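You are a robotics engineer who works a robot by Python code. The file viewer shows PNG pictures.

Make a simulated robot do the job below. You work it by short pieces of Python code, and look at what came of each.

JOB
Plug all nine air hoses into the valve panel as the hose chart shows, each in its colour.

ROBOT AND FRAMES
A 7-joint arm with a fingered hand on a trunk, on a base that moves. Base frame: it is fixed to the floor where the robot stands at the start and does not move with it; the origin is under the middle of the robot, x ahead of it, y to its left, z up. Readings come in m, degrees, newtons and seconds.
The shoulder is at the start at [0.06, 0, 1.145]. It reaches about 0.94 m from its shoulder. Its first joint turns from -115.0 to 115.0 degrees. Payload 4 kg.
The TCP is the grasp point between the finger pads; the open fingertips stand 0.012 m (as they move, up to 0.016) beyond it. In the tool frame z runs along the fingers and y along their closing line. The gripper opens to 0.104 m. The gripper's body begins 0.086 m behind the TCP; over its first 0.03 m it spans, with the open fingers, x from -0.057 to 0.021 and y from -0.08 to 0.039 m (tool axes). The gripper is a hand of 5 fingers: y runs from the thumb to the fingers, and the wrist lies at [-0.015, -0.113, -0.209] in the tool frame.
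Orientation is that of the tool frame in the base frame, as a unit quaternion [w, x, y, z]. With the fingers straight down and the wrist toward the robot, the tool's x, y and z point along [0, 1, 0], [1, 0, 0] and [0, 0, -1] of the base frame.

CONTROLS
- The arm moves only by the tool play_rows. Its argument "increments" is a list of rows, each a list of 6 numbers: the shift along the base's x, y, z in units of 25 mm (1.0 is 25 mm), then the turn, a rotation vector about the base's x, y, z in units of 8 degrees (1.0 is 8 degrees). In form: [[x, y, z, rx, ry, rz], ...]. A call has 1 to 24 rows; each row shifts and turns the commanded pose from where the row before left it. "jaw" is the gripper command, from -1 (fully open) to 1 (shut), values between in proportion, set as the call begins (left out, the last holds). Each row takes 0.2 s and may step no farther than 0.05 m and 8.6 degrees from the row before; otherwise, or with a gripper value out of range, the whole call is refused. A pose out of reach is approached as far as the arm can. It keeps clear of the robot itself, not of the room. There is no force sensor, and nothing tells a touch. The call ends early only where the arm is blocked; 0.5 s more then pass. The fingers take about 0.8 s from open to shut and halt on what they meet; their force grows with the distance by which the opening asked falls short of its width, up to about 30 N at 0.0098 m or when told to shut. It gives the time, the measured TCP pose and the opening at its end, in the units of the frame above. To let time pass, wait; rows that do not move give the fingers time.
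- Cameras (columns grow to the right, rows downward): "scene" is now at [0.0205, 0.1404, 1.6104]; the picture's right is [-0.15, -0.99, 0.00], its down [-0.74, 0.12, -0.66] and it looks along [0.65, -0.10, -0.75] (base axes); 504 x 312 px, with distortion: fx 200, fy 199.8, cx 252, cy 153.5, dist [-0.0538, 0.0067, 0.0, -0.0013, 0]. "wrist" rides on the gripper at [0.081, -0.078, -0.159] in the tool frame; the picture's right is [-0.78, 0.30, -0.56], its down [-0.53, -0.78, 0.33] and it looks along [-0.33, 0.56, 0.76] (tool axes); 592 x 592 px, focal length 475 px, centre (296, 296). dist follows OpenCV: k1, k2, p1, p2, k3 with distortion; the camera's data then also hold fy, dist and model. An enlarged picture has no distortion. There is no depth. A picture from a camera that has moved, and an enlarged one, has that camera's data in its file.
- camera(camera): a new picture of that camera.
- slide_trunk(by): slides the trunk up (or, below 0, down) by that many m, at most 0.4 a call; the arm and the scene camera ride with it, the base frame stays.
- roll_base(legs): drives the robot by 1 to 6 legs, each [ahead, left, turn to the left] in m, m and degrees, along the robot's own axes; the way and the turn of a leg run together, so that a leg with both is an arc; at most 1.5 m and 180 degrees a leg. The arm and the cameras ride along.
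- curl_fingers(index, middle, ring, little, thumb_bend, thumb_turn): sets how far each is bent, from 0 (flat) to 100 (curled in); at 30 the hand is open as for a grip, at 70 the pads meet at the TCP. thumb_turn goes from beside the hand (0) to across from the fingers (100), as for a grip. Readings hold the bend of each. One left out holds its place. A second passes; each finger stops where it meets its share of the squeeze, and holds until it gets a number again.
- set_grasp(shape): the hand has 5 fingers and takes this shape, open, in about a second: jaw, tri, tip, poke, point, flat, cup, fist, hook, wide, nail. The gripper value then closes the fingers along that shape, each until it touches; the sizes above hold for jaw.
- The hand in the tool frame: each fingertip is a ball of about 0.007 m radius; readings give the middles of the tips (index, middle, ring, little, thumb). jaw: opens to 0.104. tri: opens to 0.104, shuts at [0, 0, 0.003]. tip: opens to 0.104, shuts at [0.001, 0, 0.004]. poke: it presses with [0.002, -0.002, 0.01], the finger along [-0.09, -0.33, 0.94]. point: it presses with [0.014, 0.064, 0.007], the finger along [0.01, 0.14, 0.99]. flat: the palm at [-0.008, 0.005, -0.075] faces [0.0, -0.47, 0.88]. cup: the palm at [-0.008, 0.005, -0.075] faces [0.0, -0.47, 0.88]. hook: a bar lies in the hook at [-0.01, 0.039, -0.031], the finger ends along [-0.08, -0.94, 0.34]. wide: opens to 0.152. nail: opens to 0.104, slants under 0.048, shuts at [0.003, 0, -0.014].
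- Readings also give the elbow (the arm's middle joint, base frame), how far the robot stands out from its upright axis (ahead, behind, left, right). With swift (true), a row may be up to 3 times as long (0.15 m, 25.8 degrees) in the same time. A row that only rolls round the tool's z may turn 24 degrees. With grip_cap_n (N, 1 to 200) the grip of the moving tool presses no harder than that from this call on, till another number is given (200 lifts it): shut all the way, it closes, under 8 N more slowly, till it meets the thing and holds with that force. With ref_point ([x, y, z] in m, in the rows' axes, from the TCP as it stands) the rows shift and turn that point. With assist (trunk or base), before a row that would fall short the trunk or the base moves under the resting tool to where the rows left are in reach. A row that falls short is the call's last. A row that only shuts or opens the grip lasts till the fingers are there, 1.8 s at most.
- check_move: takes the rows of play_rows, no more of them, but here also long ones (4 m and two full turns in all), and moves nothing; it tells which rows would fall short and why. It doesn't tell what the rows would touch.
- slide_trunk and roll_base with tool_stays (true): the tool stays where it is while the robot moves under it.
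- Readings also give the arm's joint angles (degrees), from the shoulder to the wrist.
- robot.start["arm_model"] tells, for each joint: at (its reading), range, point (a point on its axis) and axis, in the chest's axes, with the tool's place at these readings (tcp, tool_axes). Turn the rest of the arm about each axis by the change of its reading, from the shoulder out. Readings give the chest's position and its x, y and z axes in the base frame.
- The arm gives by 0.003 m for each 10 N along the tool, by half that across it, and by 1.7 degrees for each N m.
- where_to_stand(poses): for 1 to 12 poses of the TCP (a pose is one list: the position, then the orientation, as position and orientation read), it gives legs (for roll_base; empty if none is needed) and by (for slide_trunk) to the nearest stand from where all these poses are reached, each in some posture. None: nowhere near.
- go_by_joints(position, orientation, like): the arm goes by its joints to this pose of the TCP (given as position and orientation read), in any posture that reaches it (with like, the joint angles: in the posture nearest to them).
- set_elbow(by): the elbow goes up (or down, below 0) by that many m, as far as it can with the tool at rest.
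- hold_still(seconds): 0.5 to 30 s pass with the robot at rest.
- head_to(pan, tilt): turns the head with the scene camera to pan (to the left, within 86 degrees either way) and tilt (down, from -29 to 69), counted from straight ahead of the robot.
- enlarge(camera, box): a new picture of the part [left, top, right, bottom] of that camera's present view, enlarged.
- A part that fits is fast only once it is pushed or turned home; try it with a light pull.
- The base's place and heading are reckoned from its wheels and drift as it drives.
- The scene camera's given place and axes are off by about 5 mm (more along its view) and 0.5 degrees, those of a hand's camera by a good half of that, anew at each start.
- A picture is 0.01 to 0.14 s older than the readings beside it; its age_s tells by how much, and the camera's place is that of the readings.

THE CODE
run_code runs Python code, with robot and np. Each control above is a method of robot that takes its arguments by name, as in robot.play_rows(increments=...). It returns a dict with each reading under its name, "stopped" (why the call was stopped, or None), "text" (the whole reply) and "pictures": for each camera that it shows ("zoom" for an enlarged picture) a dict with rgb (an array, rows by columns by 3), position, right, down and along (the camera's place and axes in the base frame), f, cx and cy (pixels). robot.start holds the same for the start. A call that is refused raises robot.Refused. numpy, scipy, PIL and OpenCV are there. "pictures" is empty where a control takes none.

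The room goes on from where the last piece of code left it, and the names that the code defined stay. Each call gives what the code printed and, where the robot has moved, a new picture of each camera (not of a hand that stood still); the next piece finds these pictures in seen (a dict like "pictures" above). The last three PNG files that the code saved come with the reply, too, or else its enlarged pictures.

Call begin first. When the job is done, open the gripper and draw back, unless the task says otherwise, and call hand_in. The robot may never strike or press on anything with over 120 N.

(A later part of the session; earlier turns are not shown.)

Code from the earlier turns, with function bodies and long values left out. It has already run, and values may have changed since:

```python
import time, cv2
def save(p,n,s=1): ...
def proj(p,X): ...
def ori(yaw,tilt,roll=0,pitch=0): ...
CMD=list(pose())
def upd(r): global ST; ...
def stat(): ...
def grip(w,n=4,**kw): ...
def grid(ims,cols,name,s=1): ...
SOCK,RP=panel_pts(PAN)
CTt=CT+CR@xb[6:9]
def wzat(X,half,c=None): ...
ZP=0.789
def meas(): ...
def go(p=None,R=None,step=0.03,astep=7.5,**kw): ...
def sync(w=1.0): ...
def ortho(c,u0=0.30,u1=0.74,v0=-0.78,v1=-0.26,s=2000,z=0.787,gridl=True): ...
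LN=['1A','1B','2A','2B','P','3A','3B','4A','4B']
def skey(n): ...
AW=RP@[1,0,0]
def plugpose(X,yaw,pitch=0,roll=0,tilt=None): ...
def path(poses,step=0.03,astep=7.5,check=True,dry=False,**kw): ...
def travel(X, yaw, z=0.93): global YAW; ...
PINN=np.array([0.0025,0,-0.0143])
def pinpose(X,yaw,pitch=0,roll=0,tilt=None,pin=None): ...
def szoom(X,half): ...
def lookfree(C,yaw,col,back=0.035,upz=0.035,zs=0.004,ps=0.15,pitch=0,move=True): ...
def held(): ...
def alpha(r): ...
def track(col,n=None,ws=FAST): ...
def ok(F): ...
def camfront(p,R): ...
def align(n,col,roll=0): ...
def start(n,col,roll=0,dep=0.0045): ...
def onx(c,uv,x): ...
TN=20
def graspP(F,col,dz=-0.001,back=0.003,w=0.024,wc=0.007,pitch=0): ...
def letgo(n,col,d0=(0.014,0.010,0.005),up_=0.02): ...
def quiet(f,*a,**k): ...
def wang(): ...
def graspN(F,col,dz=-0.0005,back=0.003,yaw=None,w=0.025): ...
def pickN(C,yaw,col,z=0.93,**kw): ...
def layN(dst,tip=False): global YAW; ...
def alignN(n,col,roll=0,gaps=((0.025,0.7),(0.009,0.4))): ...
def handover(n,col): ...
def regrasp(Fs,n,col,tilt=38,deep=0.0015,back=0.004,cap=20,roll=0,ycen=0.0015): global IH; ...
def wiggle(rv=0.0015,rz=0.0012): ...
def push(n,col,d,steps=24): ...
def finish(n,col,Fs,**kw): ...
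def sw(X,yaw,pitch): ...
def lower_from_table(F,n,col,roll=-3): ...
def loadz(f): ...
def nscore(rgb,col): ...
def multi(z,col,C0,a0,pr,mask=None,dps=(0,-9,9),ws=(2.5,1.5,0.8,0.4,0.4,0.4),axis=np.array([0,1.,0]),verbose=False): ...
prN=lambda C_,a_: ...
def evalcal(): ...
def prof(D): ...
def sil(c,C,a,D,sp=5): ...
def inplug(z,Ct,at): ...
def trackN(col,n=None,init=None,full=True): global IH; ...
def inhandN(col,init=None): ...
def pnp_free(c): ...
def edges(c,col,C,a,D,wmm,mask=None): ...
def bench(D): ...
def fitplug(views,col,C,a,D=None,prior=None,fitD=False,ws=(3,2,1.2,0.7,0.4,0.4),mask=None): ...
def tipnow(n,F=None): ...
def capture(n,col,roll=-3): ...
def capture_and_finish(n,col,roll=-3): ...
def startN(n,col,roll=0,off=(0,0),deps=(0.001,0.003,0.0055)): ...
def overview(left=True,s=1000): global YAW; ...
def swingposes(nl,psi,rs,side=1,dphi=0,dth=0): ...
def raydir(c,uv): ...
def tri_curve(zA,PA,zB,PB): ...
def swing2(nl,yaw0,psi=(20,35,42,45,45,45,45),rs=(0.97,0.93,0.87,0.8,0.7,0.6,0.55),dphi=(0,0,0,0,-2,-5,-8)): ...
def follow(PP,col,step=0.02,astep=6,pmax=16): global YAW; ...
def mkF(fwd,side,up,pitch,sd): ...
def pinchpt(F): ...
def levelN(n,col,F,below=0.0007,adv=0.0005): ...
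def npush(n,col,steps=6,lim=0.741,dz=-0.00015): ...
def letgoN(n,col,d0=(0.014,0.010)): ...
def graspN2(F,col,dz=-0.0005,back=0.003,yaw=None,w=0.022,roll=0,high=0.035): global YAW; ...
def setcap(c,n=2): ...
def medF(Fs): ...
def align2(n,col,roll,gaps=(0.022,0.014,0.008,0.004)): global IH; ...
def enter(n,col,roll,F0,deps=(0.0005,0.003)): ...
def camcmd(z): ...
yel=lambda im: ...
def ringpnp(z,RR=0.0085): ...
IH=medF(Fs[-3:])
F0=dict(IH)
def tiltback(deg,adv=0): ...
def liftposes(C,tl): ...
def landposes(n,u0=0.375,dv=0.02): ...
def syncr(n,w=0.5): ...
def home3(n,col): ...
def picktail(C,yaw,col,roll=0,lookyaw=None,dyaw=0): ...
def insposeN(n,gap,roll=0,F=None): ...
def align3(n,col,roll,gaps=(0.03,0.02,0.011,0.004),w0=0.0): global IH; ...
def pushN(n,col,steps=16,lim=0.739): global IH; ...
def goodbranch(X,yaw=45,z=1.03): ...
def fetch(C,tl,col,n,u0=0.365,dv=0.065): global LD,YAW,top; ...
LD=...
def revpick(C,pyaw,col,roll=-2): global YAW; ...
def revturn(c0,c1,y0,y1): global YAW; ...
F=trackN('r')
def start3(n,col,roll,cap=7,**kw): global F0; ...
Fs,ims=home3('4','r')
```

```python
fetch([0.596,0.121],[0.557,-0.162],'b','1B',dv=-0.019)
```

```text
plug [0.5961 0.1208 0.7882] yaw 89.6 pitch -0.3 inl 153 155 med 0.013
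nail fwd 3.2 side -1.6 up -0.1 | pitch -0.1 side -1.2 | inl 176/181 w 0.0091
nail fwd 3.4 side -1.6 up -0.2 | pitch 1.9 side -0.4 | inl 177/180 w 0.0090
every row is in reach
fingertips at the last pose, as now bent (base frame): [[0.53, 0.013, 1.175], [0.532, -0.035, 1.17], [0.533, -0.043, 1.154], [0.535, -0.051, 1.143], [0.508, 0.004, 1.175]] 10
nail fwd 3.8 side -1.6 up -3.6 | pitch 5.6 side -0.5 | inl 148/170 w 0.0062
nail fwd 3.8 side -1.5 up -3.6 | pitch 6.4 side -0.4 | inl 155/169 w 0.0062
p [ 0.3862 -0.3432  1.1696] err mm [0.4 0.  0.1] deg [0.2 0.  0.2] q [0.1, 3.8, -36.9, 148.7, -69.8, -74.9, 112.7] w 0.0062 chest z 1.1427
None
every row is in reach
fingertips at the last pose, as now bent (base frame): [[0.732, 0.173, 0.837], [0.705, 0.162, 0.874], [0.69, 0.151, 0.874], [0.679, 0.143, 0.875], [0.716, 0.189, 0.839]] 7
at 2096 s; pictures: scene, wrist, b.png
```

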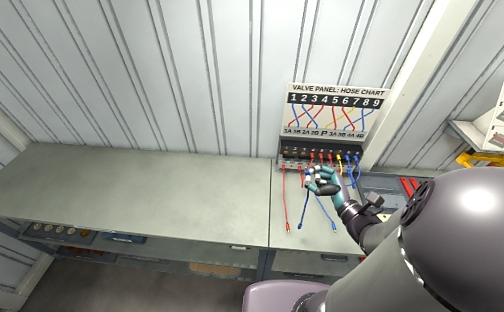

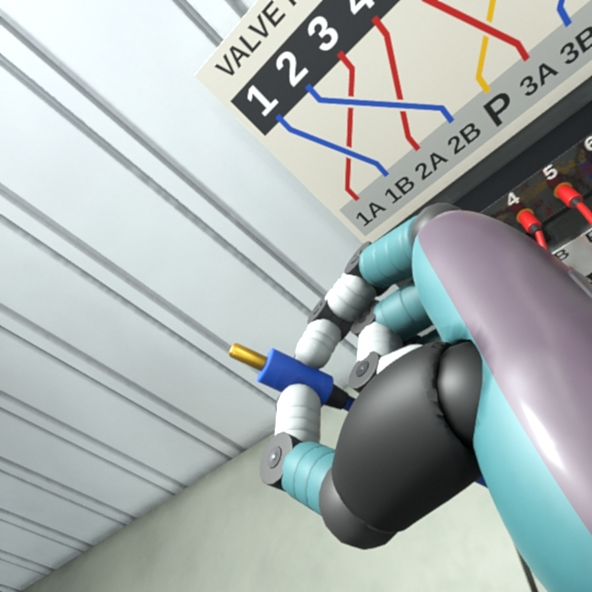

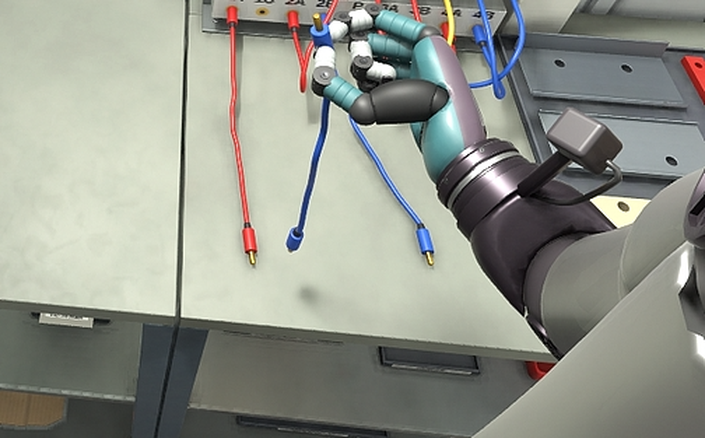

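```python
setcap(18); v1=SOCK[skey('1B')][1]
LD2=LD[:3]+[pinpose([0.588,-0.358,1.012],12,pitch=35),pinpose([0.629,-0.36,0.94],4,pitch=22,roll=2),pinpose([0.646,-0.365,0.88],0,pitch=10,roll=5),pinpose([0.646,v1,0.846],0,pitch=5,roll=9)]
path(LD2[:4],step=0.02); F=trackN('b',full=False); assert held()
path(LD2[4:],step=0.02); F=trackN('b'); YAW=0; print(stat())
TWU=21.5 if F['pitch']<8 else 20
syncr('1B',0.6)
im=align3('1B','b',9); F0=dict(IH); save(im,'a.png',0.7); z=szoom([0.62,-0.39,0.83],45); save(z,'b.png',1.5)
```

```text
nail fwd 5.5 side -2.1 up -3.8 | pitch 13.4 side 2.9 | inl 151/168 w 0.0058
nail fwd 5.8 side -2.3 up -3.8 | pitch 15.0 side -6.0 | inl 154/162 w 0.0048
p [ 0.6499 -0.3697  0.8326] err mm [ 0.1 -0.2  0.4] deg [-0.4 -0.1  0. ] q [-14.9, 60.1, -6.7, 84.8, 122.6, -32.8, -19.7] w 0.0048 chest z 1.1416
None
  rings ['1B', '2'] pinch corr [ 0.3 -0.1  0.6]
  rings ['2'] pinch corr [-0.4  0.  -0.3]
nail fwd 5.8 side -2.3 up -4.0 | pitch 15.3 side -6.0 | inl 146/165 w 0.0047
  tip rel socket u -30.5 v 0.0 z -0.3 | yaw -0.0 pitch 15.3
  rings ['2'] pinch corr [-0.6 -1.4  0.2]
nail fwd 5.7 side -2.4 up -4.0 | pitch 15.3 side -5.9 | inl 140/165 w 0.0047
  tip rel socket u -20.6 v -1.4 z 0.1 | yaw -0.1 pitch 15.3
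  rings ['1', '2'] pinch corr [-0.4  0.5  0.3]
nail fwd 4.9 side -2.7 up -5.3 | pitch 12.2 side -3.5 | inl 145/166 w 0.0035
  tip rel socket u -11.8 v 0.2 z -2.5 | yaw -2.1 pitch 11.9
nail fwd 5.5 side -3.0 up -5.2 | pitch 12.1 side -4.6 | inl 144/158 w 0.0028
  tip rel socket u -3.4 v 0.8 z 0.2 | yaw 1.2 pitch 12.3
Traceback (most recent call last):
  File "code196", line 8, in <module>
    im=align3('1B','b',9); F0=dict(IH); save(im,'a.png',0.7); z=szoom([0.62,-0.39,0.83],45); save(z,'b.png',1.5)
  File "code175", line 10, in align3
    if not(held() and F['inl']>45): raise Exception('grasp bad')
                                    ^^^^^^^^^^^^^^^^^^^^^^^^^^^^
Exception: grasp bad
at 2110 s; pictures: scene, wrist, 3191_zoom.png, 3192_zoom.png, 3194_zoom.png
```

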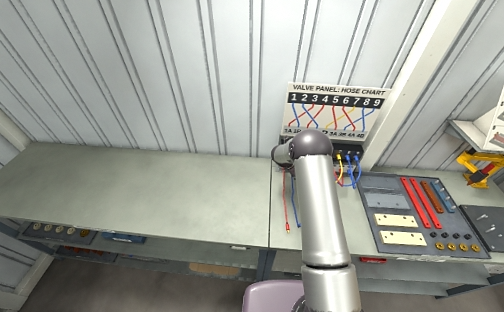

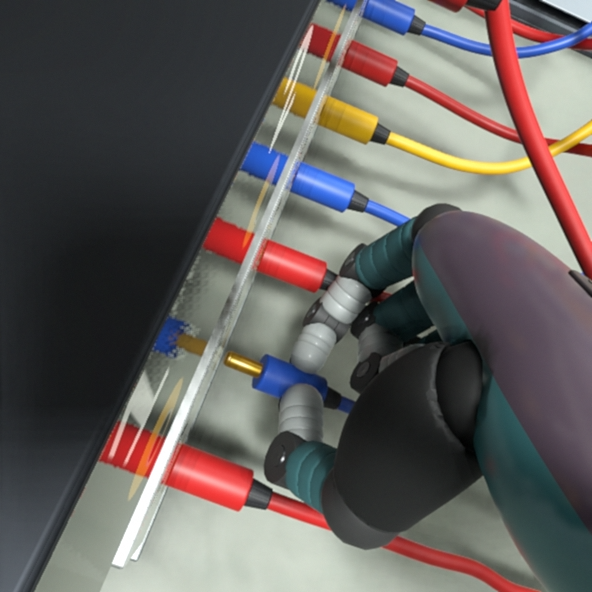

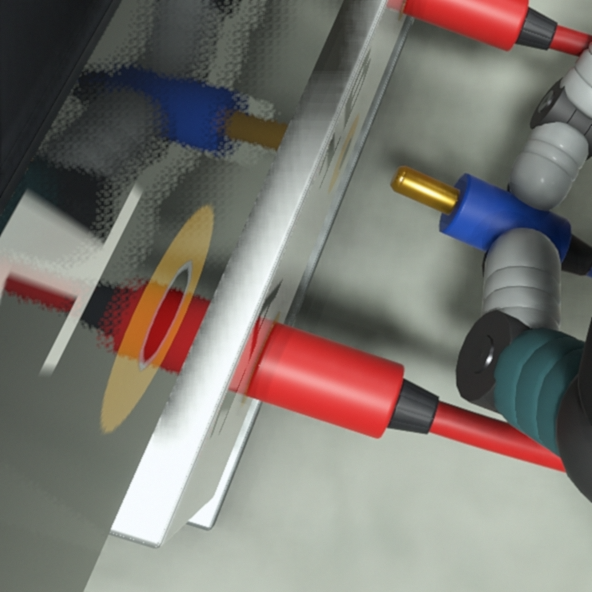

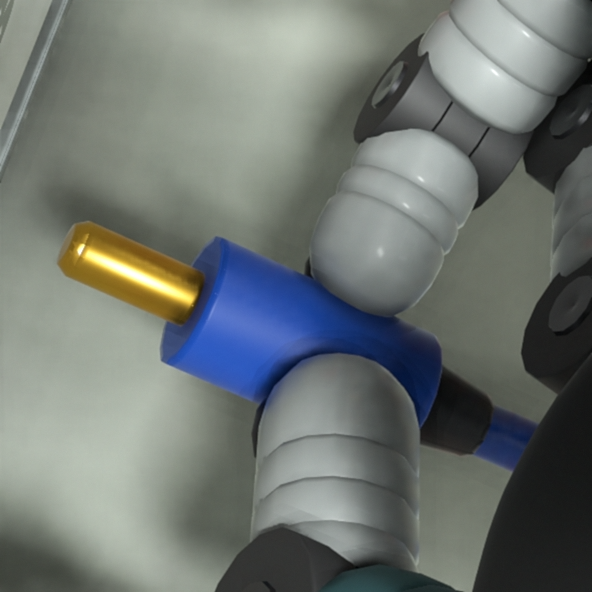

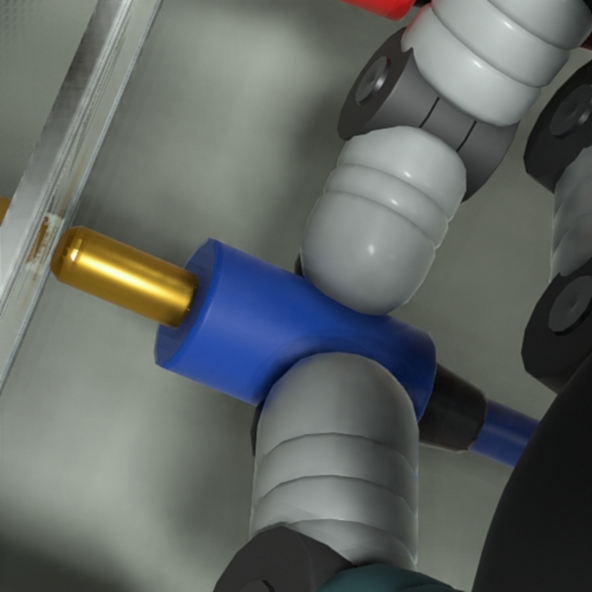

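```python
setcap(6); F=trackN('b')
path([pinpose([0.655,-0.372,0.86],0,pitch=4,roll=6),pinpose([0.64,-0.34,0.875],6,pitch=6),pinpose([0.63,-0.29,0.87],16,pitch=6)],step=0.012,astep=4); F=trackN('b'); ims=[F['im']]
path([pinpose([0.625,-0.255,0.84],24,pitch=3),pinpose([0.625,-0.25,ZP+0.012],24,pitch=0)],step=0.012,astep=4); F=trackN('b'); ims.append(F['im'])
go(*pinpose([0.625,-0.25,ZP+0.004],24),step=0.004); YAW=24
grip(0.026,n=3,grip_cap_n=200); go(CMD[0]+[0,0,0.015],step=0.008); go(CMD[0]+[-0.02,-0.005,0.03])
F=lookfree(np.array([0.629,-0.248,ZP]),24,'b',zs=0.002); ims.append(F['im']); grid(ims,3,'a.png',0.5)
```

```text
nail fwd 4.6 side -3.0 up -6.2 | pitch 9.4 side -2.3 | inl 150/166 w 0.0026
nail fwd 4.9 side -3.1 up -8.1 | pitch 10.6 side -4.5 | inl 157/161 w 0.0029
fit failed
plug [ 0.6469 -0.2889  0.7887] yaw 19.4 pitch -3.2 inl 44 44 med 0.008
at 2122 s; pictures: scene, wrist, a.png
```

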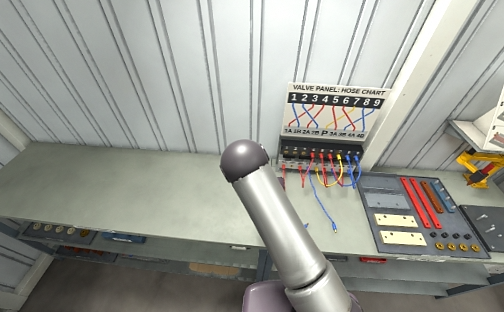

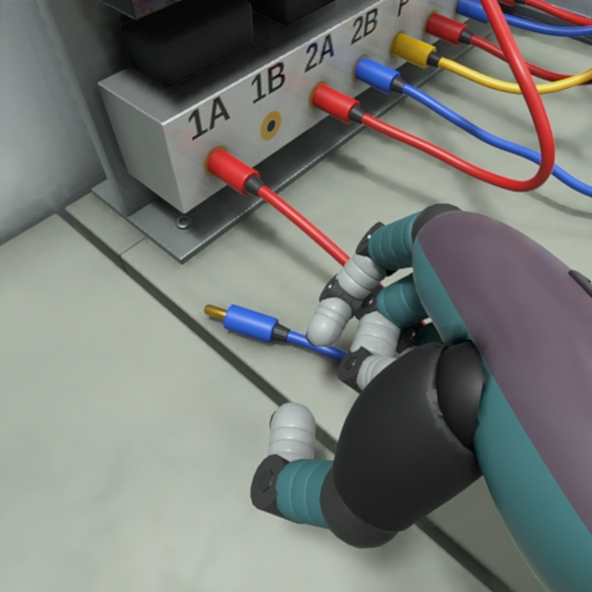

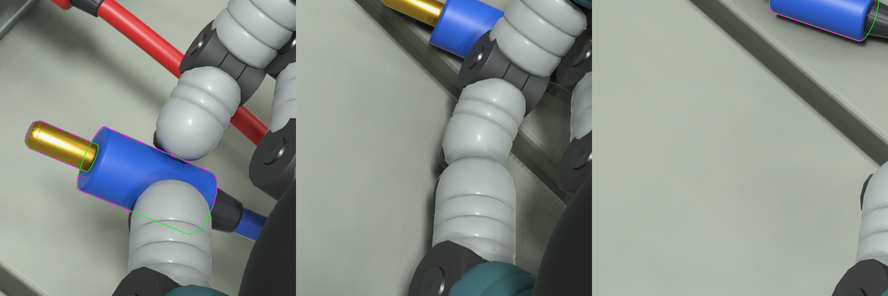

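```python
F=lookfree(np.array([0.647,-0.289,ZP]),19,'b',zs=0.0007); save(F['im'],'c.png',0.6)
go(CMD[0]+[-0.03,0.02,0.15]); YAW=19
z=overview(left=False); save(ortho(z,v0=-0.65,v1=-0.15,s=1400),'a.png')
```

```text
plug [ 0.6474 -0.2889  0.7889] yaw 21.1 pitch -0.3 inl 155 157 med 0.015
at 2132 s; pictures: scene, wrist, c.png, a.png
```

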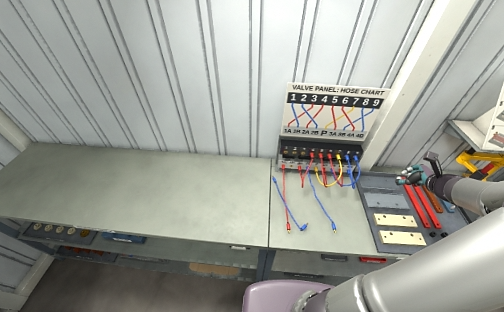

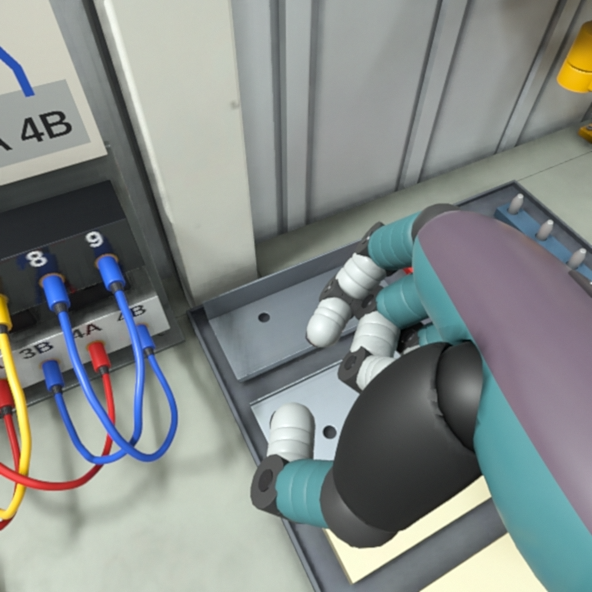

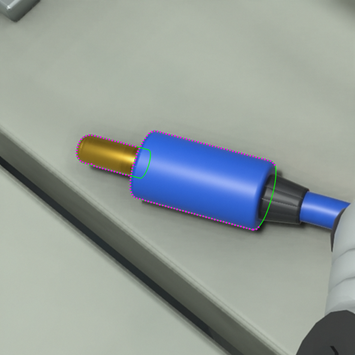

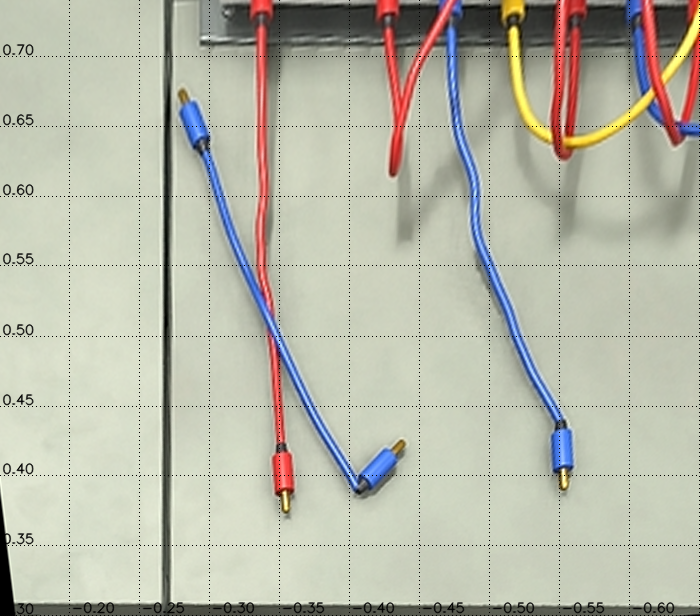

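```python
goodbranch([0.56,-0.30],30,z=1.0); print(stat())
travel(np.array([0.61,-0.30,0]),21,z=0.9); go(*plugpose([0.612,-0.295,0.85],21))
F=lookfree(np.array([0.6474,-0.2889,ZP]),21,'b',zs=0.0007,move=False)
R=ori(F['yaw'],TN); print(camfront(F['C']-F['a']*0.003-R@PINN,R))
F1,F2=graspN2(F,'b',w=0.021,yaw=F['yaw']-3,high=0.05); grid([F1['im'],F2['im']],2,'a.png',0.6); print(stat())
```

```text
p [ 0.5587 -0.3027  1.0039] err mm [ 1.2 -0.  -0.4] deg [-0. -0. -0.] q [-46.0, 30.9, -34.0, 119.0, 77.8, -15.3, 10.6] w 0.0263 chest z 1.1425
None
plug [ 0.6462 -0.2884  0.7889] yaw 21.3 pitch -0.5 inl 143 143 med 0.016
0.659332208942511
lag [-0.9  0.7  1. ] [-1.1  1.   1.5]
nail fwd 5.2 side -1.1 up -1.2 | pitch 0.3 side -4.4 | inl 169/176 w 0.0080
nail fwd 5.2 side -1.1 up -1.2 | pitch 1.5 side -3.6 | inl 171/175 w 0.0082
p [ 0.6444 -0.2892  0.7886] err mm [-1.3 -0.5 -1.5] deg [ 0.  -0.  -0.1] q [-26.7, 67.8, -10.5, 81.1, 116.8, -33.0, -22.7] w 0.0082 chest z 1.1423
None
at 2146 s; pictures: scene, wrist, a.png
```

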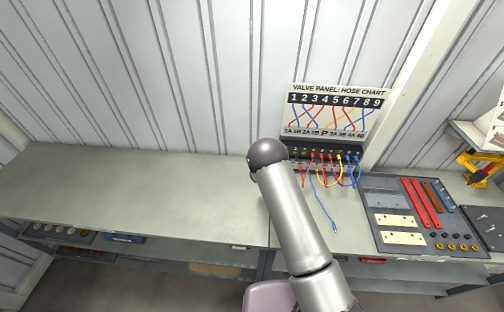

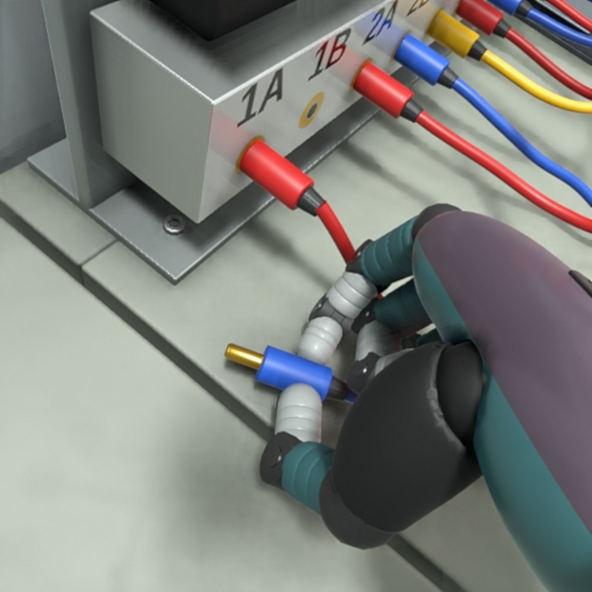

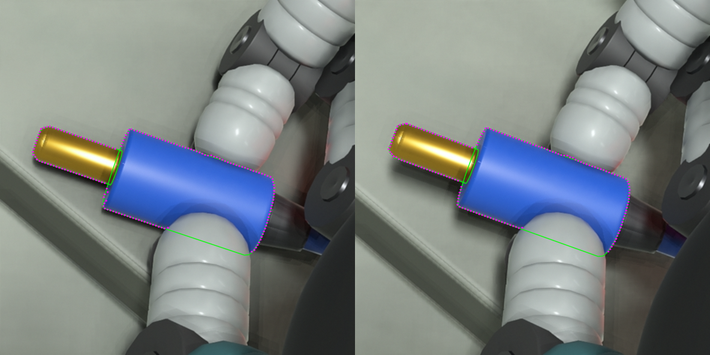

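```python
setcap(12)
ims,g=follow([pinpose([0.643,-0.287,0.84],18,pitch=3),pinpose([0.645,-0.31,0.872],12,pitch=6,roll=3),pinpose([0.646,-0.36,0.868],3,pitch=6,roll=7),pinpose([0.646,v1,0.846],0,pitch=5,roll=9)],'b',step=0.012,astep=4); print(stat())
assert g
TWU=21.5 if IH['pitch']<8 else 20
syncr('1B',0.6)
im=align3('1B','b',9); F0=dict(IH); save(im,'a.png',0.7)
```

```text
nail fwd 5.1 side -1.6 up -1.9 | pitch 2.1 side -4.1 | inl 163/176 w 0.0063
nail fwd 5.1 side -1.5 up -2.0 | pitch 2.5 side -4.3 | inl 162/176 w 0.0063
nail fwd 5.1 side -1.6 up -1.9 | pitch 2.6 side -4.2 | inl 163/176 w 0.0063
nail fwd 5.1 side -1.6 up -1.9 | pitch 2.6 side -4.3 | inl 163/176 w 0.0063
p [ 0.6496 -0.3682  0.8315] err mm [-0.1  1.3 -0.7] deg [-0.1 -0.2 -0.1] q [-16.8, 60.5, -9.5, 84.9, 125.9, -31.1, -21.1] w 0.0063 chest z 1.1419
None
  rings ['1B'] pinch corr [-0.2 -0.3  0. ]
  rings ['2'] pinch corr [-0.1 -0.2  0. ]
nail fwd 5.1 side -1.7 up -1.7 | pitch 2.7 side -4.3 | inl 164/176 w 0.0063
  tip rel socket u -30.1 v -0.1 z 0.2 | yaw 0.0 pitch 4.3
  rings ['2'] pinch corr [-0.4 -0.1 -0.2]
nail fwd 5.1 side -1.7 up -1.7 | pitch 2.8 side -4.2 | inl 163/176 w 0.0063
  tip rel socket u -20.4 v -0.1 z -0.2 | yaw -0.1 pitch 4.3
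  rings ['1', '2'] pinch corr [0.  0.4 0.3]
nail fwd 5.1 side -1.6 up -1.9 | pitch 3.2 side -4.4 | inl 159/175 w 0.0063
  tip rel socket u -11.0 v 0.4 z 0.4 | yaw 0.2 pitch 4.8
nail fwd 5.1 side -1.6 up -1.9 | pitch 3.3 side -4.4 | inl 158/175 w 0.0063
  tip rel socket u -4.0 v -0.0 z 0.0 | yaw -0.0 pitch 4.8
use fwd 5.1 up -1.9 pitch 3.2 side -4.4 camfront at 3mm 0.727
at 2157 s; pictures: scene, wrist, a.png
```

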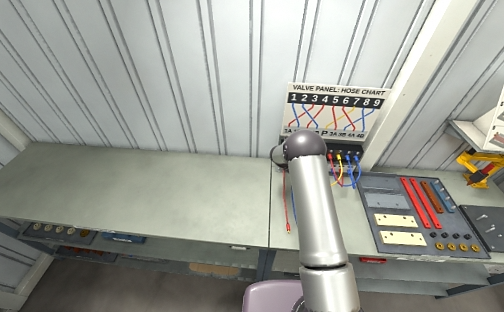

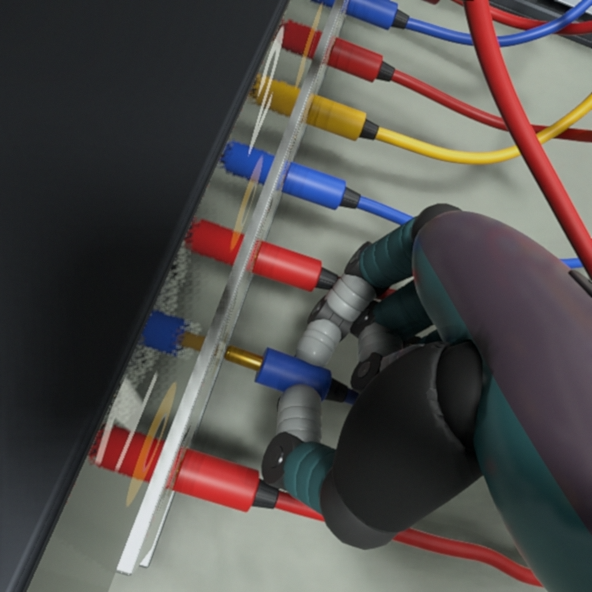

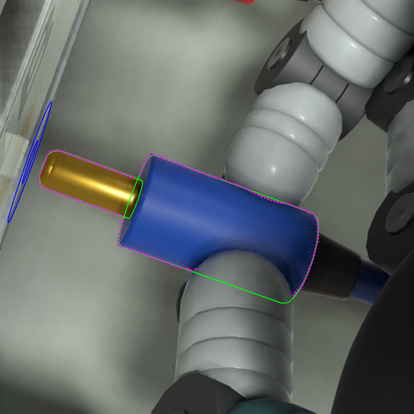

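```python
e,im=enter('1B','b',9,F0); ims=[im]
if e[0]>1.3 and np.hypot(e[1],e[2])<4:
    Fs,ims2=home3('1B','b'); ims+=ims2
grid(ims,3,'a.png',0.5); print(stat())
```

```text
nail fwd 5.1 side -1.8 up -1.6 | pitch 2.8 side -3.9 | inl 105/122 w 0.0063
  cmd 0.5 depth [ 0.8 -0.2  0.1] lag [ 0.2 -0.   0. ]
nail fwd 4.8 side -1.4 up -2.7 | pitch 2.9 side -5.2 | inl 104/124 w 0.0062
  cmd 3.0 depth [ 2.7  0.6 -0.8] lag [-0.1  0.6  0.2]
  pinch off axis v -0.0 z -2.6
nail fwd 4.4 side -1.3 up -3.0 | pitch -0.9 side -5.1 | inl 98/125 w 0.0062
  depth [ 3.2  0.2 -1.1] lag [-0.4 -0.1 -0.4] world pitch 0.8 yaw 1.3
4.7/1.2[f4.8 u-2.6 p-5 s-2] 6.0/1.4[f4.8 u-2.6 p-6 s-1] 6.5/2.4[f4.7 u-2.7 p-6 s-2] 7.6/2.7[f4.7 u-2.7 p-6 s-2] 8.5/3.1[f4.4 u-2.8 p-5 s-2] w8.7/2.9[f4.5 u-2.7 p-6 s-3] 9.0/4.0[f4.3 u-2.7 p-6 s-3] w9.8/2.9[f4.0 u-2.7 p-6 s-3] 10.0/4.2[f3.9 u-2.8 p-5 s-3] w11.1/3.0[f3.9 u-2.6 p-5 s-2] 11.7/3.9[f3.9 u-2.5 p-5 s-2] w12.0/3.6[f3.9 u-2.5 p-5 s-2] 14.1/3.0[f3.9 u-2.7 p-5 s-2] 14.6/4.1[f4.0 u-2.4 p-4 s-2]
1B depth 13.5 v 0.1 z 0.3 yaw -0.8 pitch 1.7 inl 92/92
p [ 0.6559 -0.3762  0.8612] err mm [ 0.5  0.8 -0.2] deg [-0.1 -0.   0. ] q [-26.2, 61.0, -18.6, 87.3, 118.1, -32.9, -6.3] w 0.0238 chest z 1.1433
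None
at 2182 s; pictures: scene, wrist, a.png
```

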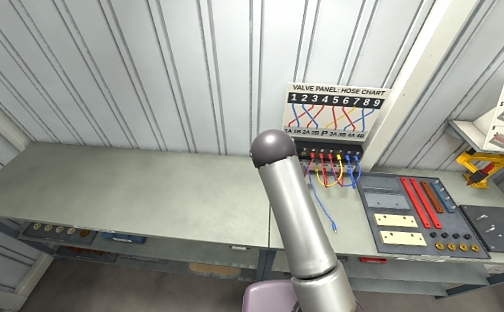

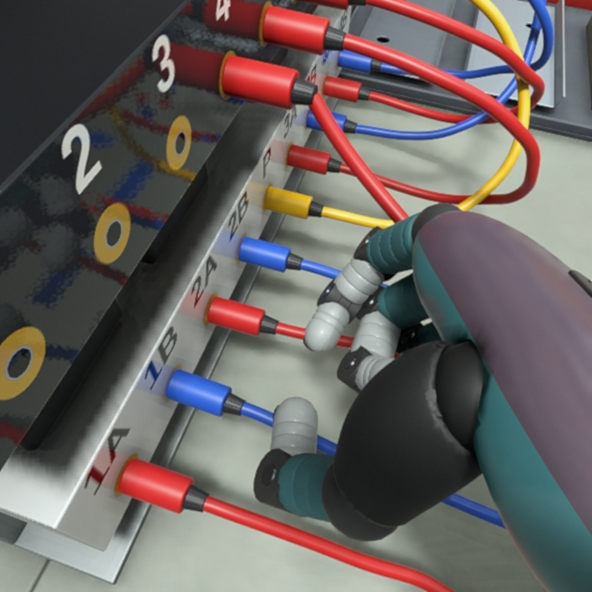

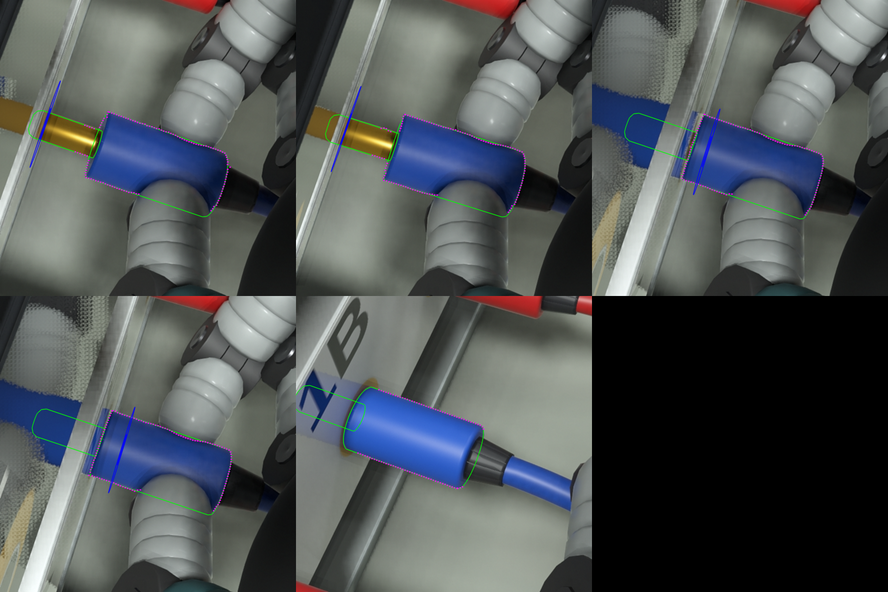

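```python
def edgeview(v,z,ucam=0.7065,tilt=16,roll=0):
    p,R=pinpose([0.66,v,z],0,tilt=tilt,roll=roll); p=p+[ucam-(p+R@CTt)[0]+0.0032*((p+R@CTt)[1]+0.498),0,0]; return p,R
go(*pinpose([0.65,-0.36,0.91],0,tilt=25)); go(*edgeview(-0.365,0.905),step=0.01); c=sync(); print(c['position'],CMD[0])
ims=[]
for n in LN:
    uv=proj(c,SOCK[skey(n)]-AW*0.006)
    if 0<uv[0]<592 and 0<uv[1]<592:
        zz=wzat(SOCK[skey(n)]-AW*0.006,40,c); im=zz['rgb'].copy(); cv2.putText(im,n,(10,50),0,1.6,(255,255,255),3); ims.append(im)
grid(ims,4,'a.png',0.55)
```

```text
[ 0.7051 -0.2871  1.0661] [ 0.6722 -0.3638  0.8911]
at 2184 s; pictures: scene, wrist, a.png
```

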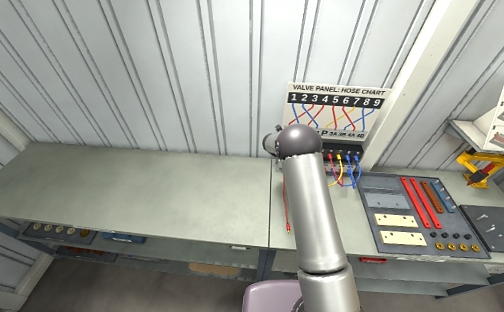

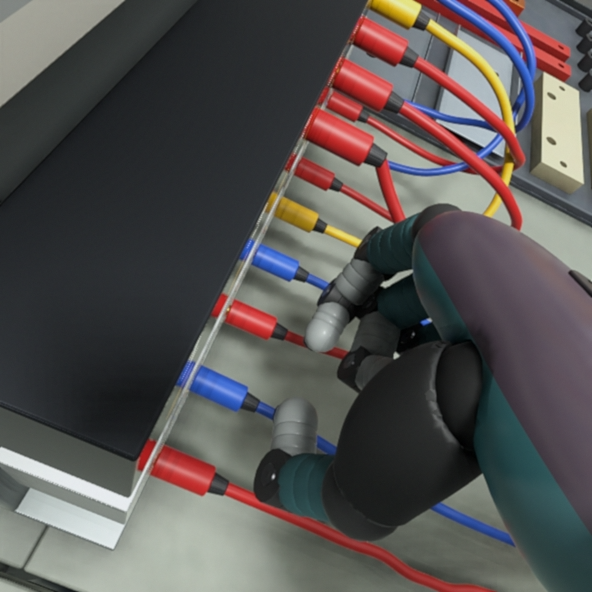

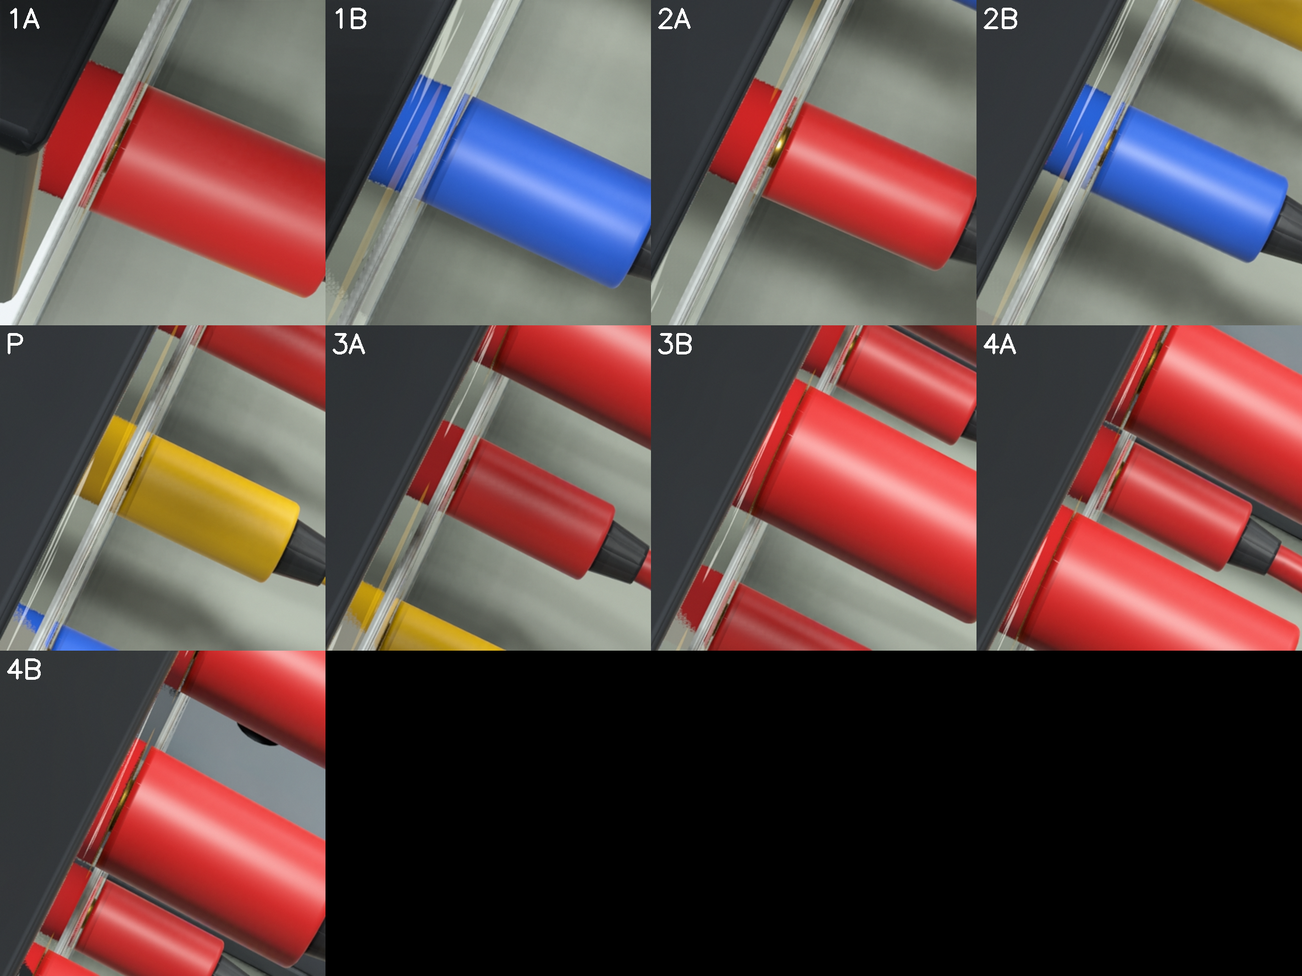

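```python
def gripseated(n,col,roll=-4,tilt=26,cap=25,back=0.004):
    global IH
    S=SOCK[skey(n)]; C=S-AW*0.0133; G=C-AW*back+[0,0,0.0012]; R=RP@ori(0,tilt,roll=roll)
    grip(0.020,n=2,grip_cap_n=200)
    go(G+[-0.012,0,0.035]-R@PINN,R,step=0.015); sync(0.6); go(G+[0,0,0.015]-R@PINN,R,step=0.01); sync(0.3); go(G-R@PINN,R,step=0.005)
    setcap(6,4); setcap(cap,3)
    return trackN(col,n,init=(PINN+R.T@(C-G),R.T@AW))
def gapim(n,txt=''):
    zz=wzat(SOCK[skey(n)]-AW*0.004,30); im=zz['rgb'].copy(); cv2.putText(im,n+' '+txt,(10,50),0,1.5,(255,255,255),3); return im
F=gripseated('1A','r'); p0=meas()[1]-CMD[0]; ims=[gapim('1A','grip')]; log=[]
for d_ in (-1,-0.8,2.8,1.2,1.2,-3.4):
    go(CMD[0]+AW*d_*1e-3); upd(robot.hold_still(seconds=0.5)); l=-(meas()[1]-CMD[0]-p0)@AW*1e3; ims.append(gapim('1A','%+.1f lag %.1f'%(d_,l)))
grid(ims,4,'a.png',0.5)
```

```text
nail fwd 4.1 side -0.7 up -3.2 | pitch -3.8 side -0.0 | inl 107/125 w 0.0070
at 2198 s; pictures: scene, wrist, a.png
```

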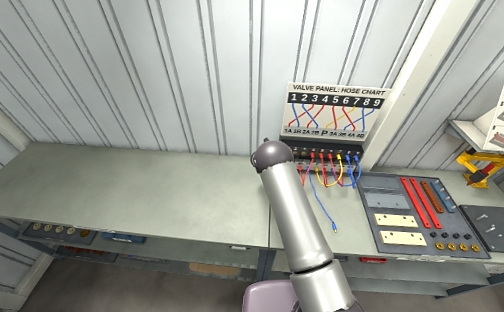

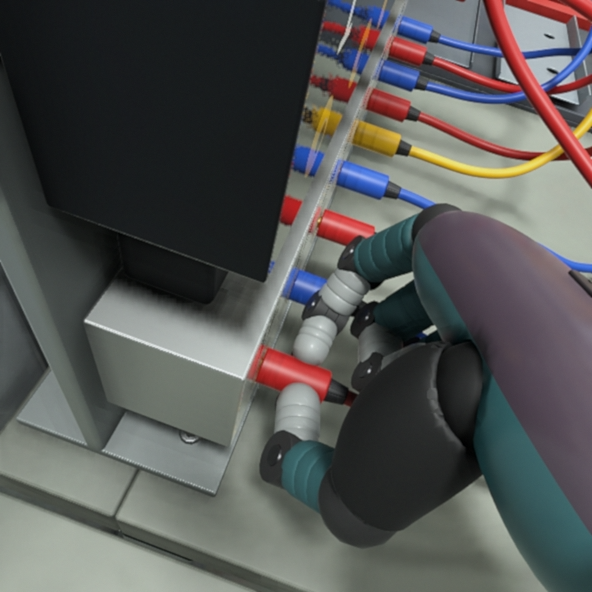

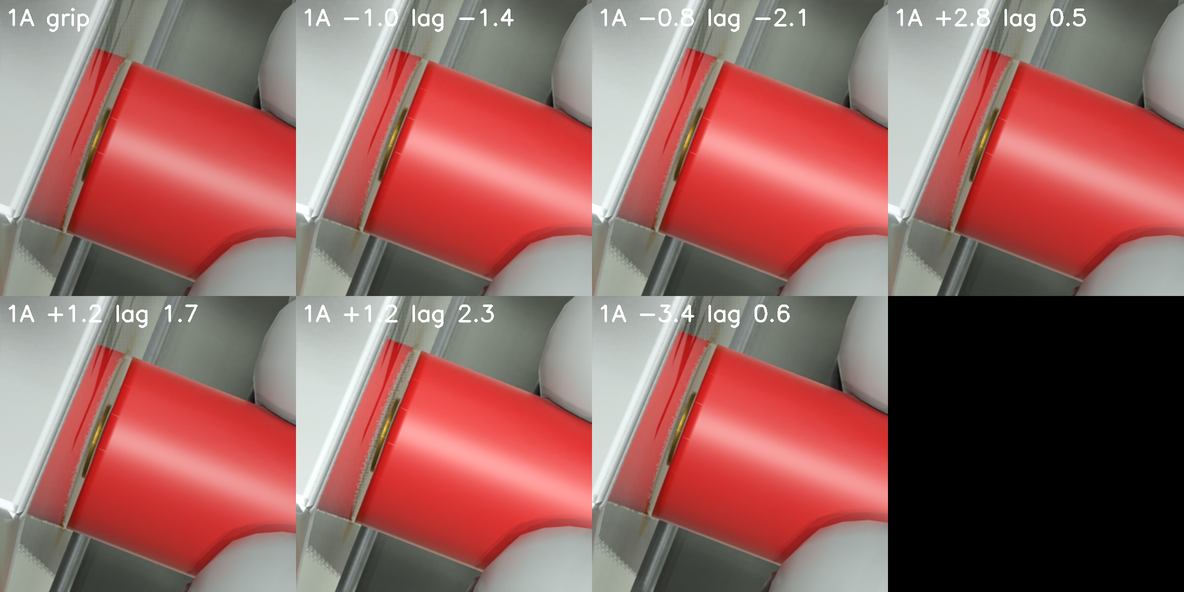

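```python
def ungrip(n):
    grip(0.020,n=3,grip_cap_n=200); sync(0.6); go(CMD[0]+[-0.008,0,0.018],step=0.01); go(CMD[0]+[-0.008,0.004,0.02],step=0.01)
ungrip('1A')
go(*pinpose([0.672,-0.385,0.88],0,tilt=26,roll=5),step=0.015)
F=gripseated('2A','r',roll=7,cap=30); p0=meas()[1]-CMD[0]; ims=[gapim('2A','grip')]
for d_ in (-1.5,2.5,1.5,1.3,1.0,-4.5):
    go(CMD[0]+AW*d_*1e-3); upd(robot.hold_still(seconds=0.5)); l=-(meas()[1]-CMD[0]-p0)@AW*1e3; ims.append(gapim('2A','%+.1f lag %.1f'%(d_,l)))
grid(ims,4,'a.png',0.5)
```

```text
nail fwd 3.0 side -1.3 up -5.8 | pitch -2.8 side 1.1 | inl 108/127 w 0.0065
at 2216 s; pictures: scene, wrist, a.png
```

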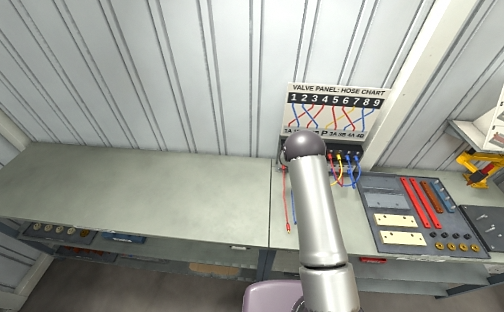

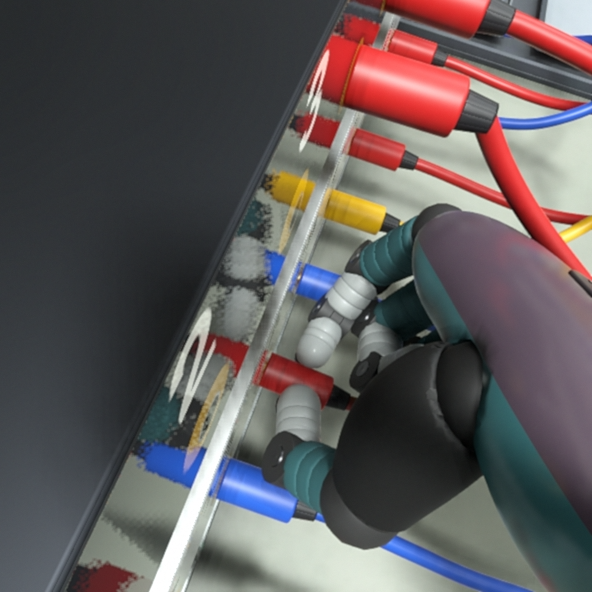

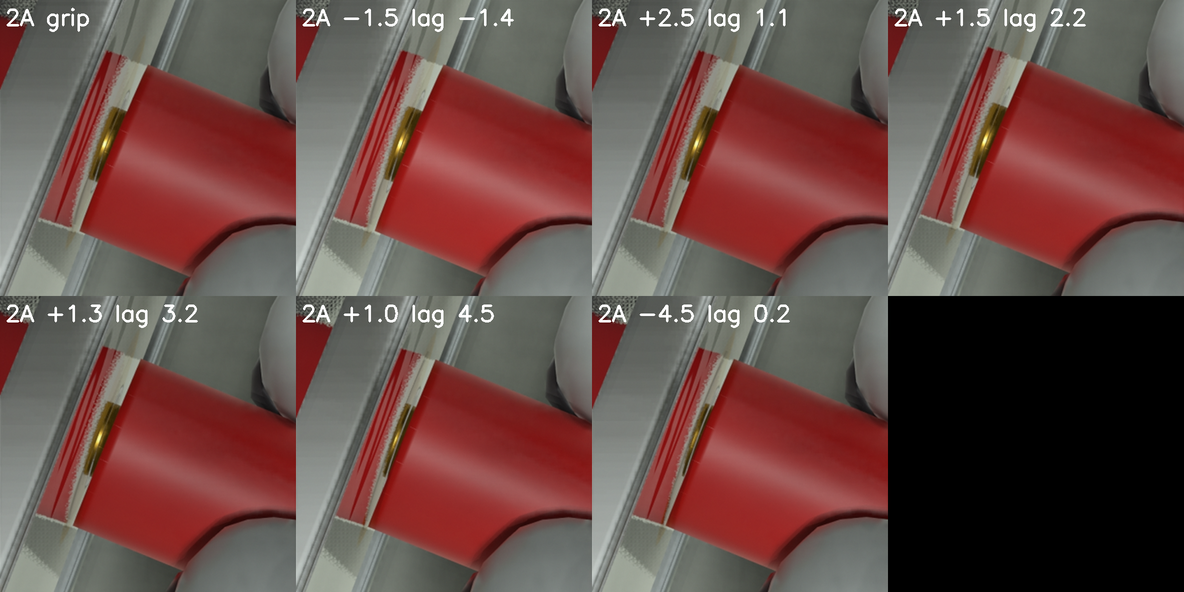

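```python
ungrip('2A'); go(CMD[0]+[-0.02,0.04,0.04]); go(CMD[0]+[-0.04,0.02,0.1]); YAW=0
z=overview(left=False); save(ortho(z,v0=-0.65,v1=-0.15,s=1400),'a.png')
```

```text
at 2234 s; pictures: scene, wrist, a.png
```

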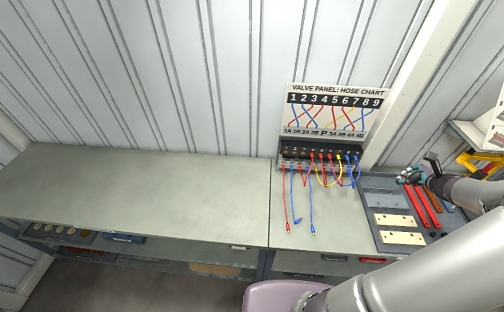

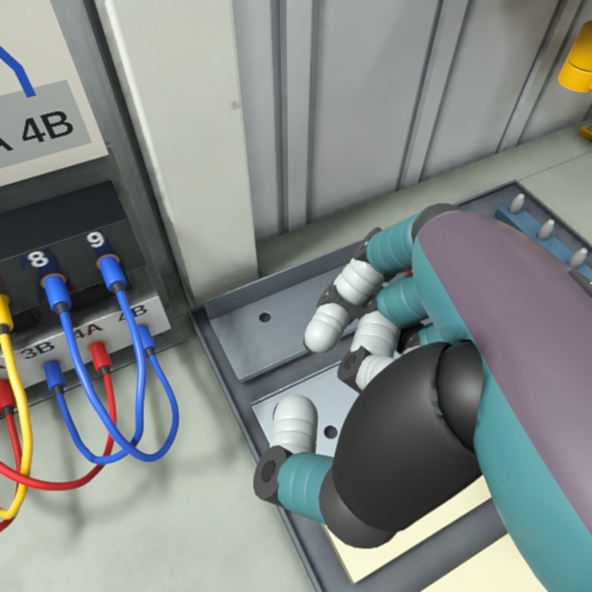

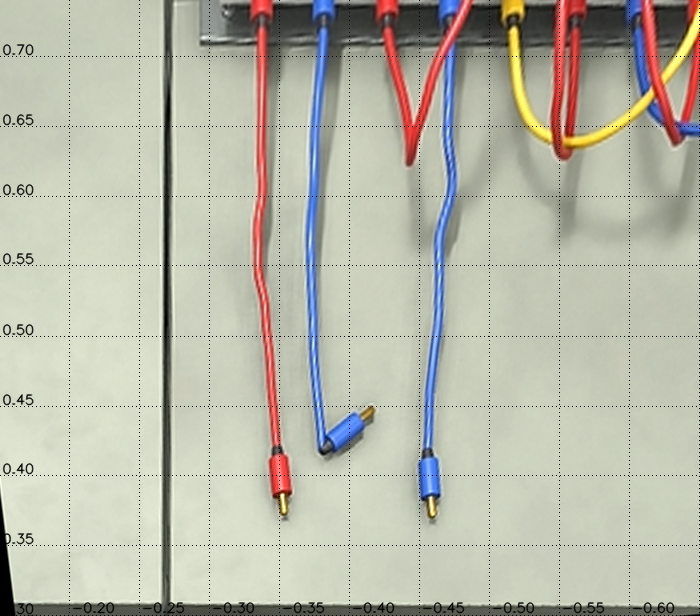

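```python
goodbranch([0.45,-0.36],40)
F,z1=revpick([0.401,-0.351],186,'r',roll=-3); print(stat())
assert held()
revturn([0.423,-0.345],[0.424,-0.318],YAW,-42)
goodbranch([0.47,-0.33]); z=overview(left=False); save(ortho(z,v0=-0.65,v1=-0.15,s=1400),'a.png')
```

```text
plug [ 0.3987 -0.3491  0.7886] yaw 186.3 pitch 0.3 inl 161 172 med 0.018
[ 0.5467 -0.0089  0.7383]
0.0075
p [ 0.4056 -0.3489  0.7856] err mm [ 0.3  0.2 -0.9] deg [-0.2  0.1  0.3] q [-26.2, 59.4, 2.3, 122.0, 86.2, -46.2, 31.1] w 0.0075 chest z 1.1417
None
0.0075
at 2265 s; pictures: scene, wrist, a.png
```

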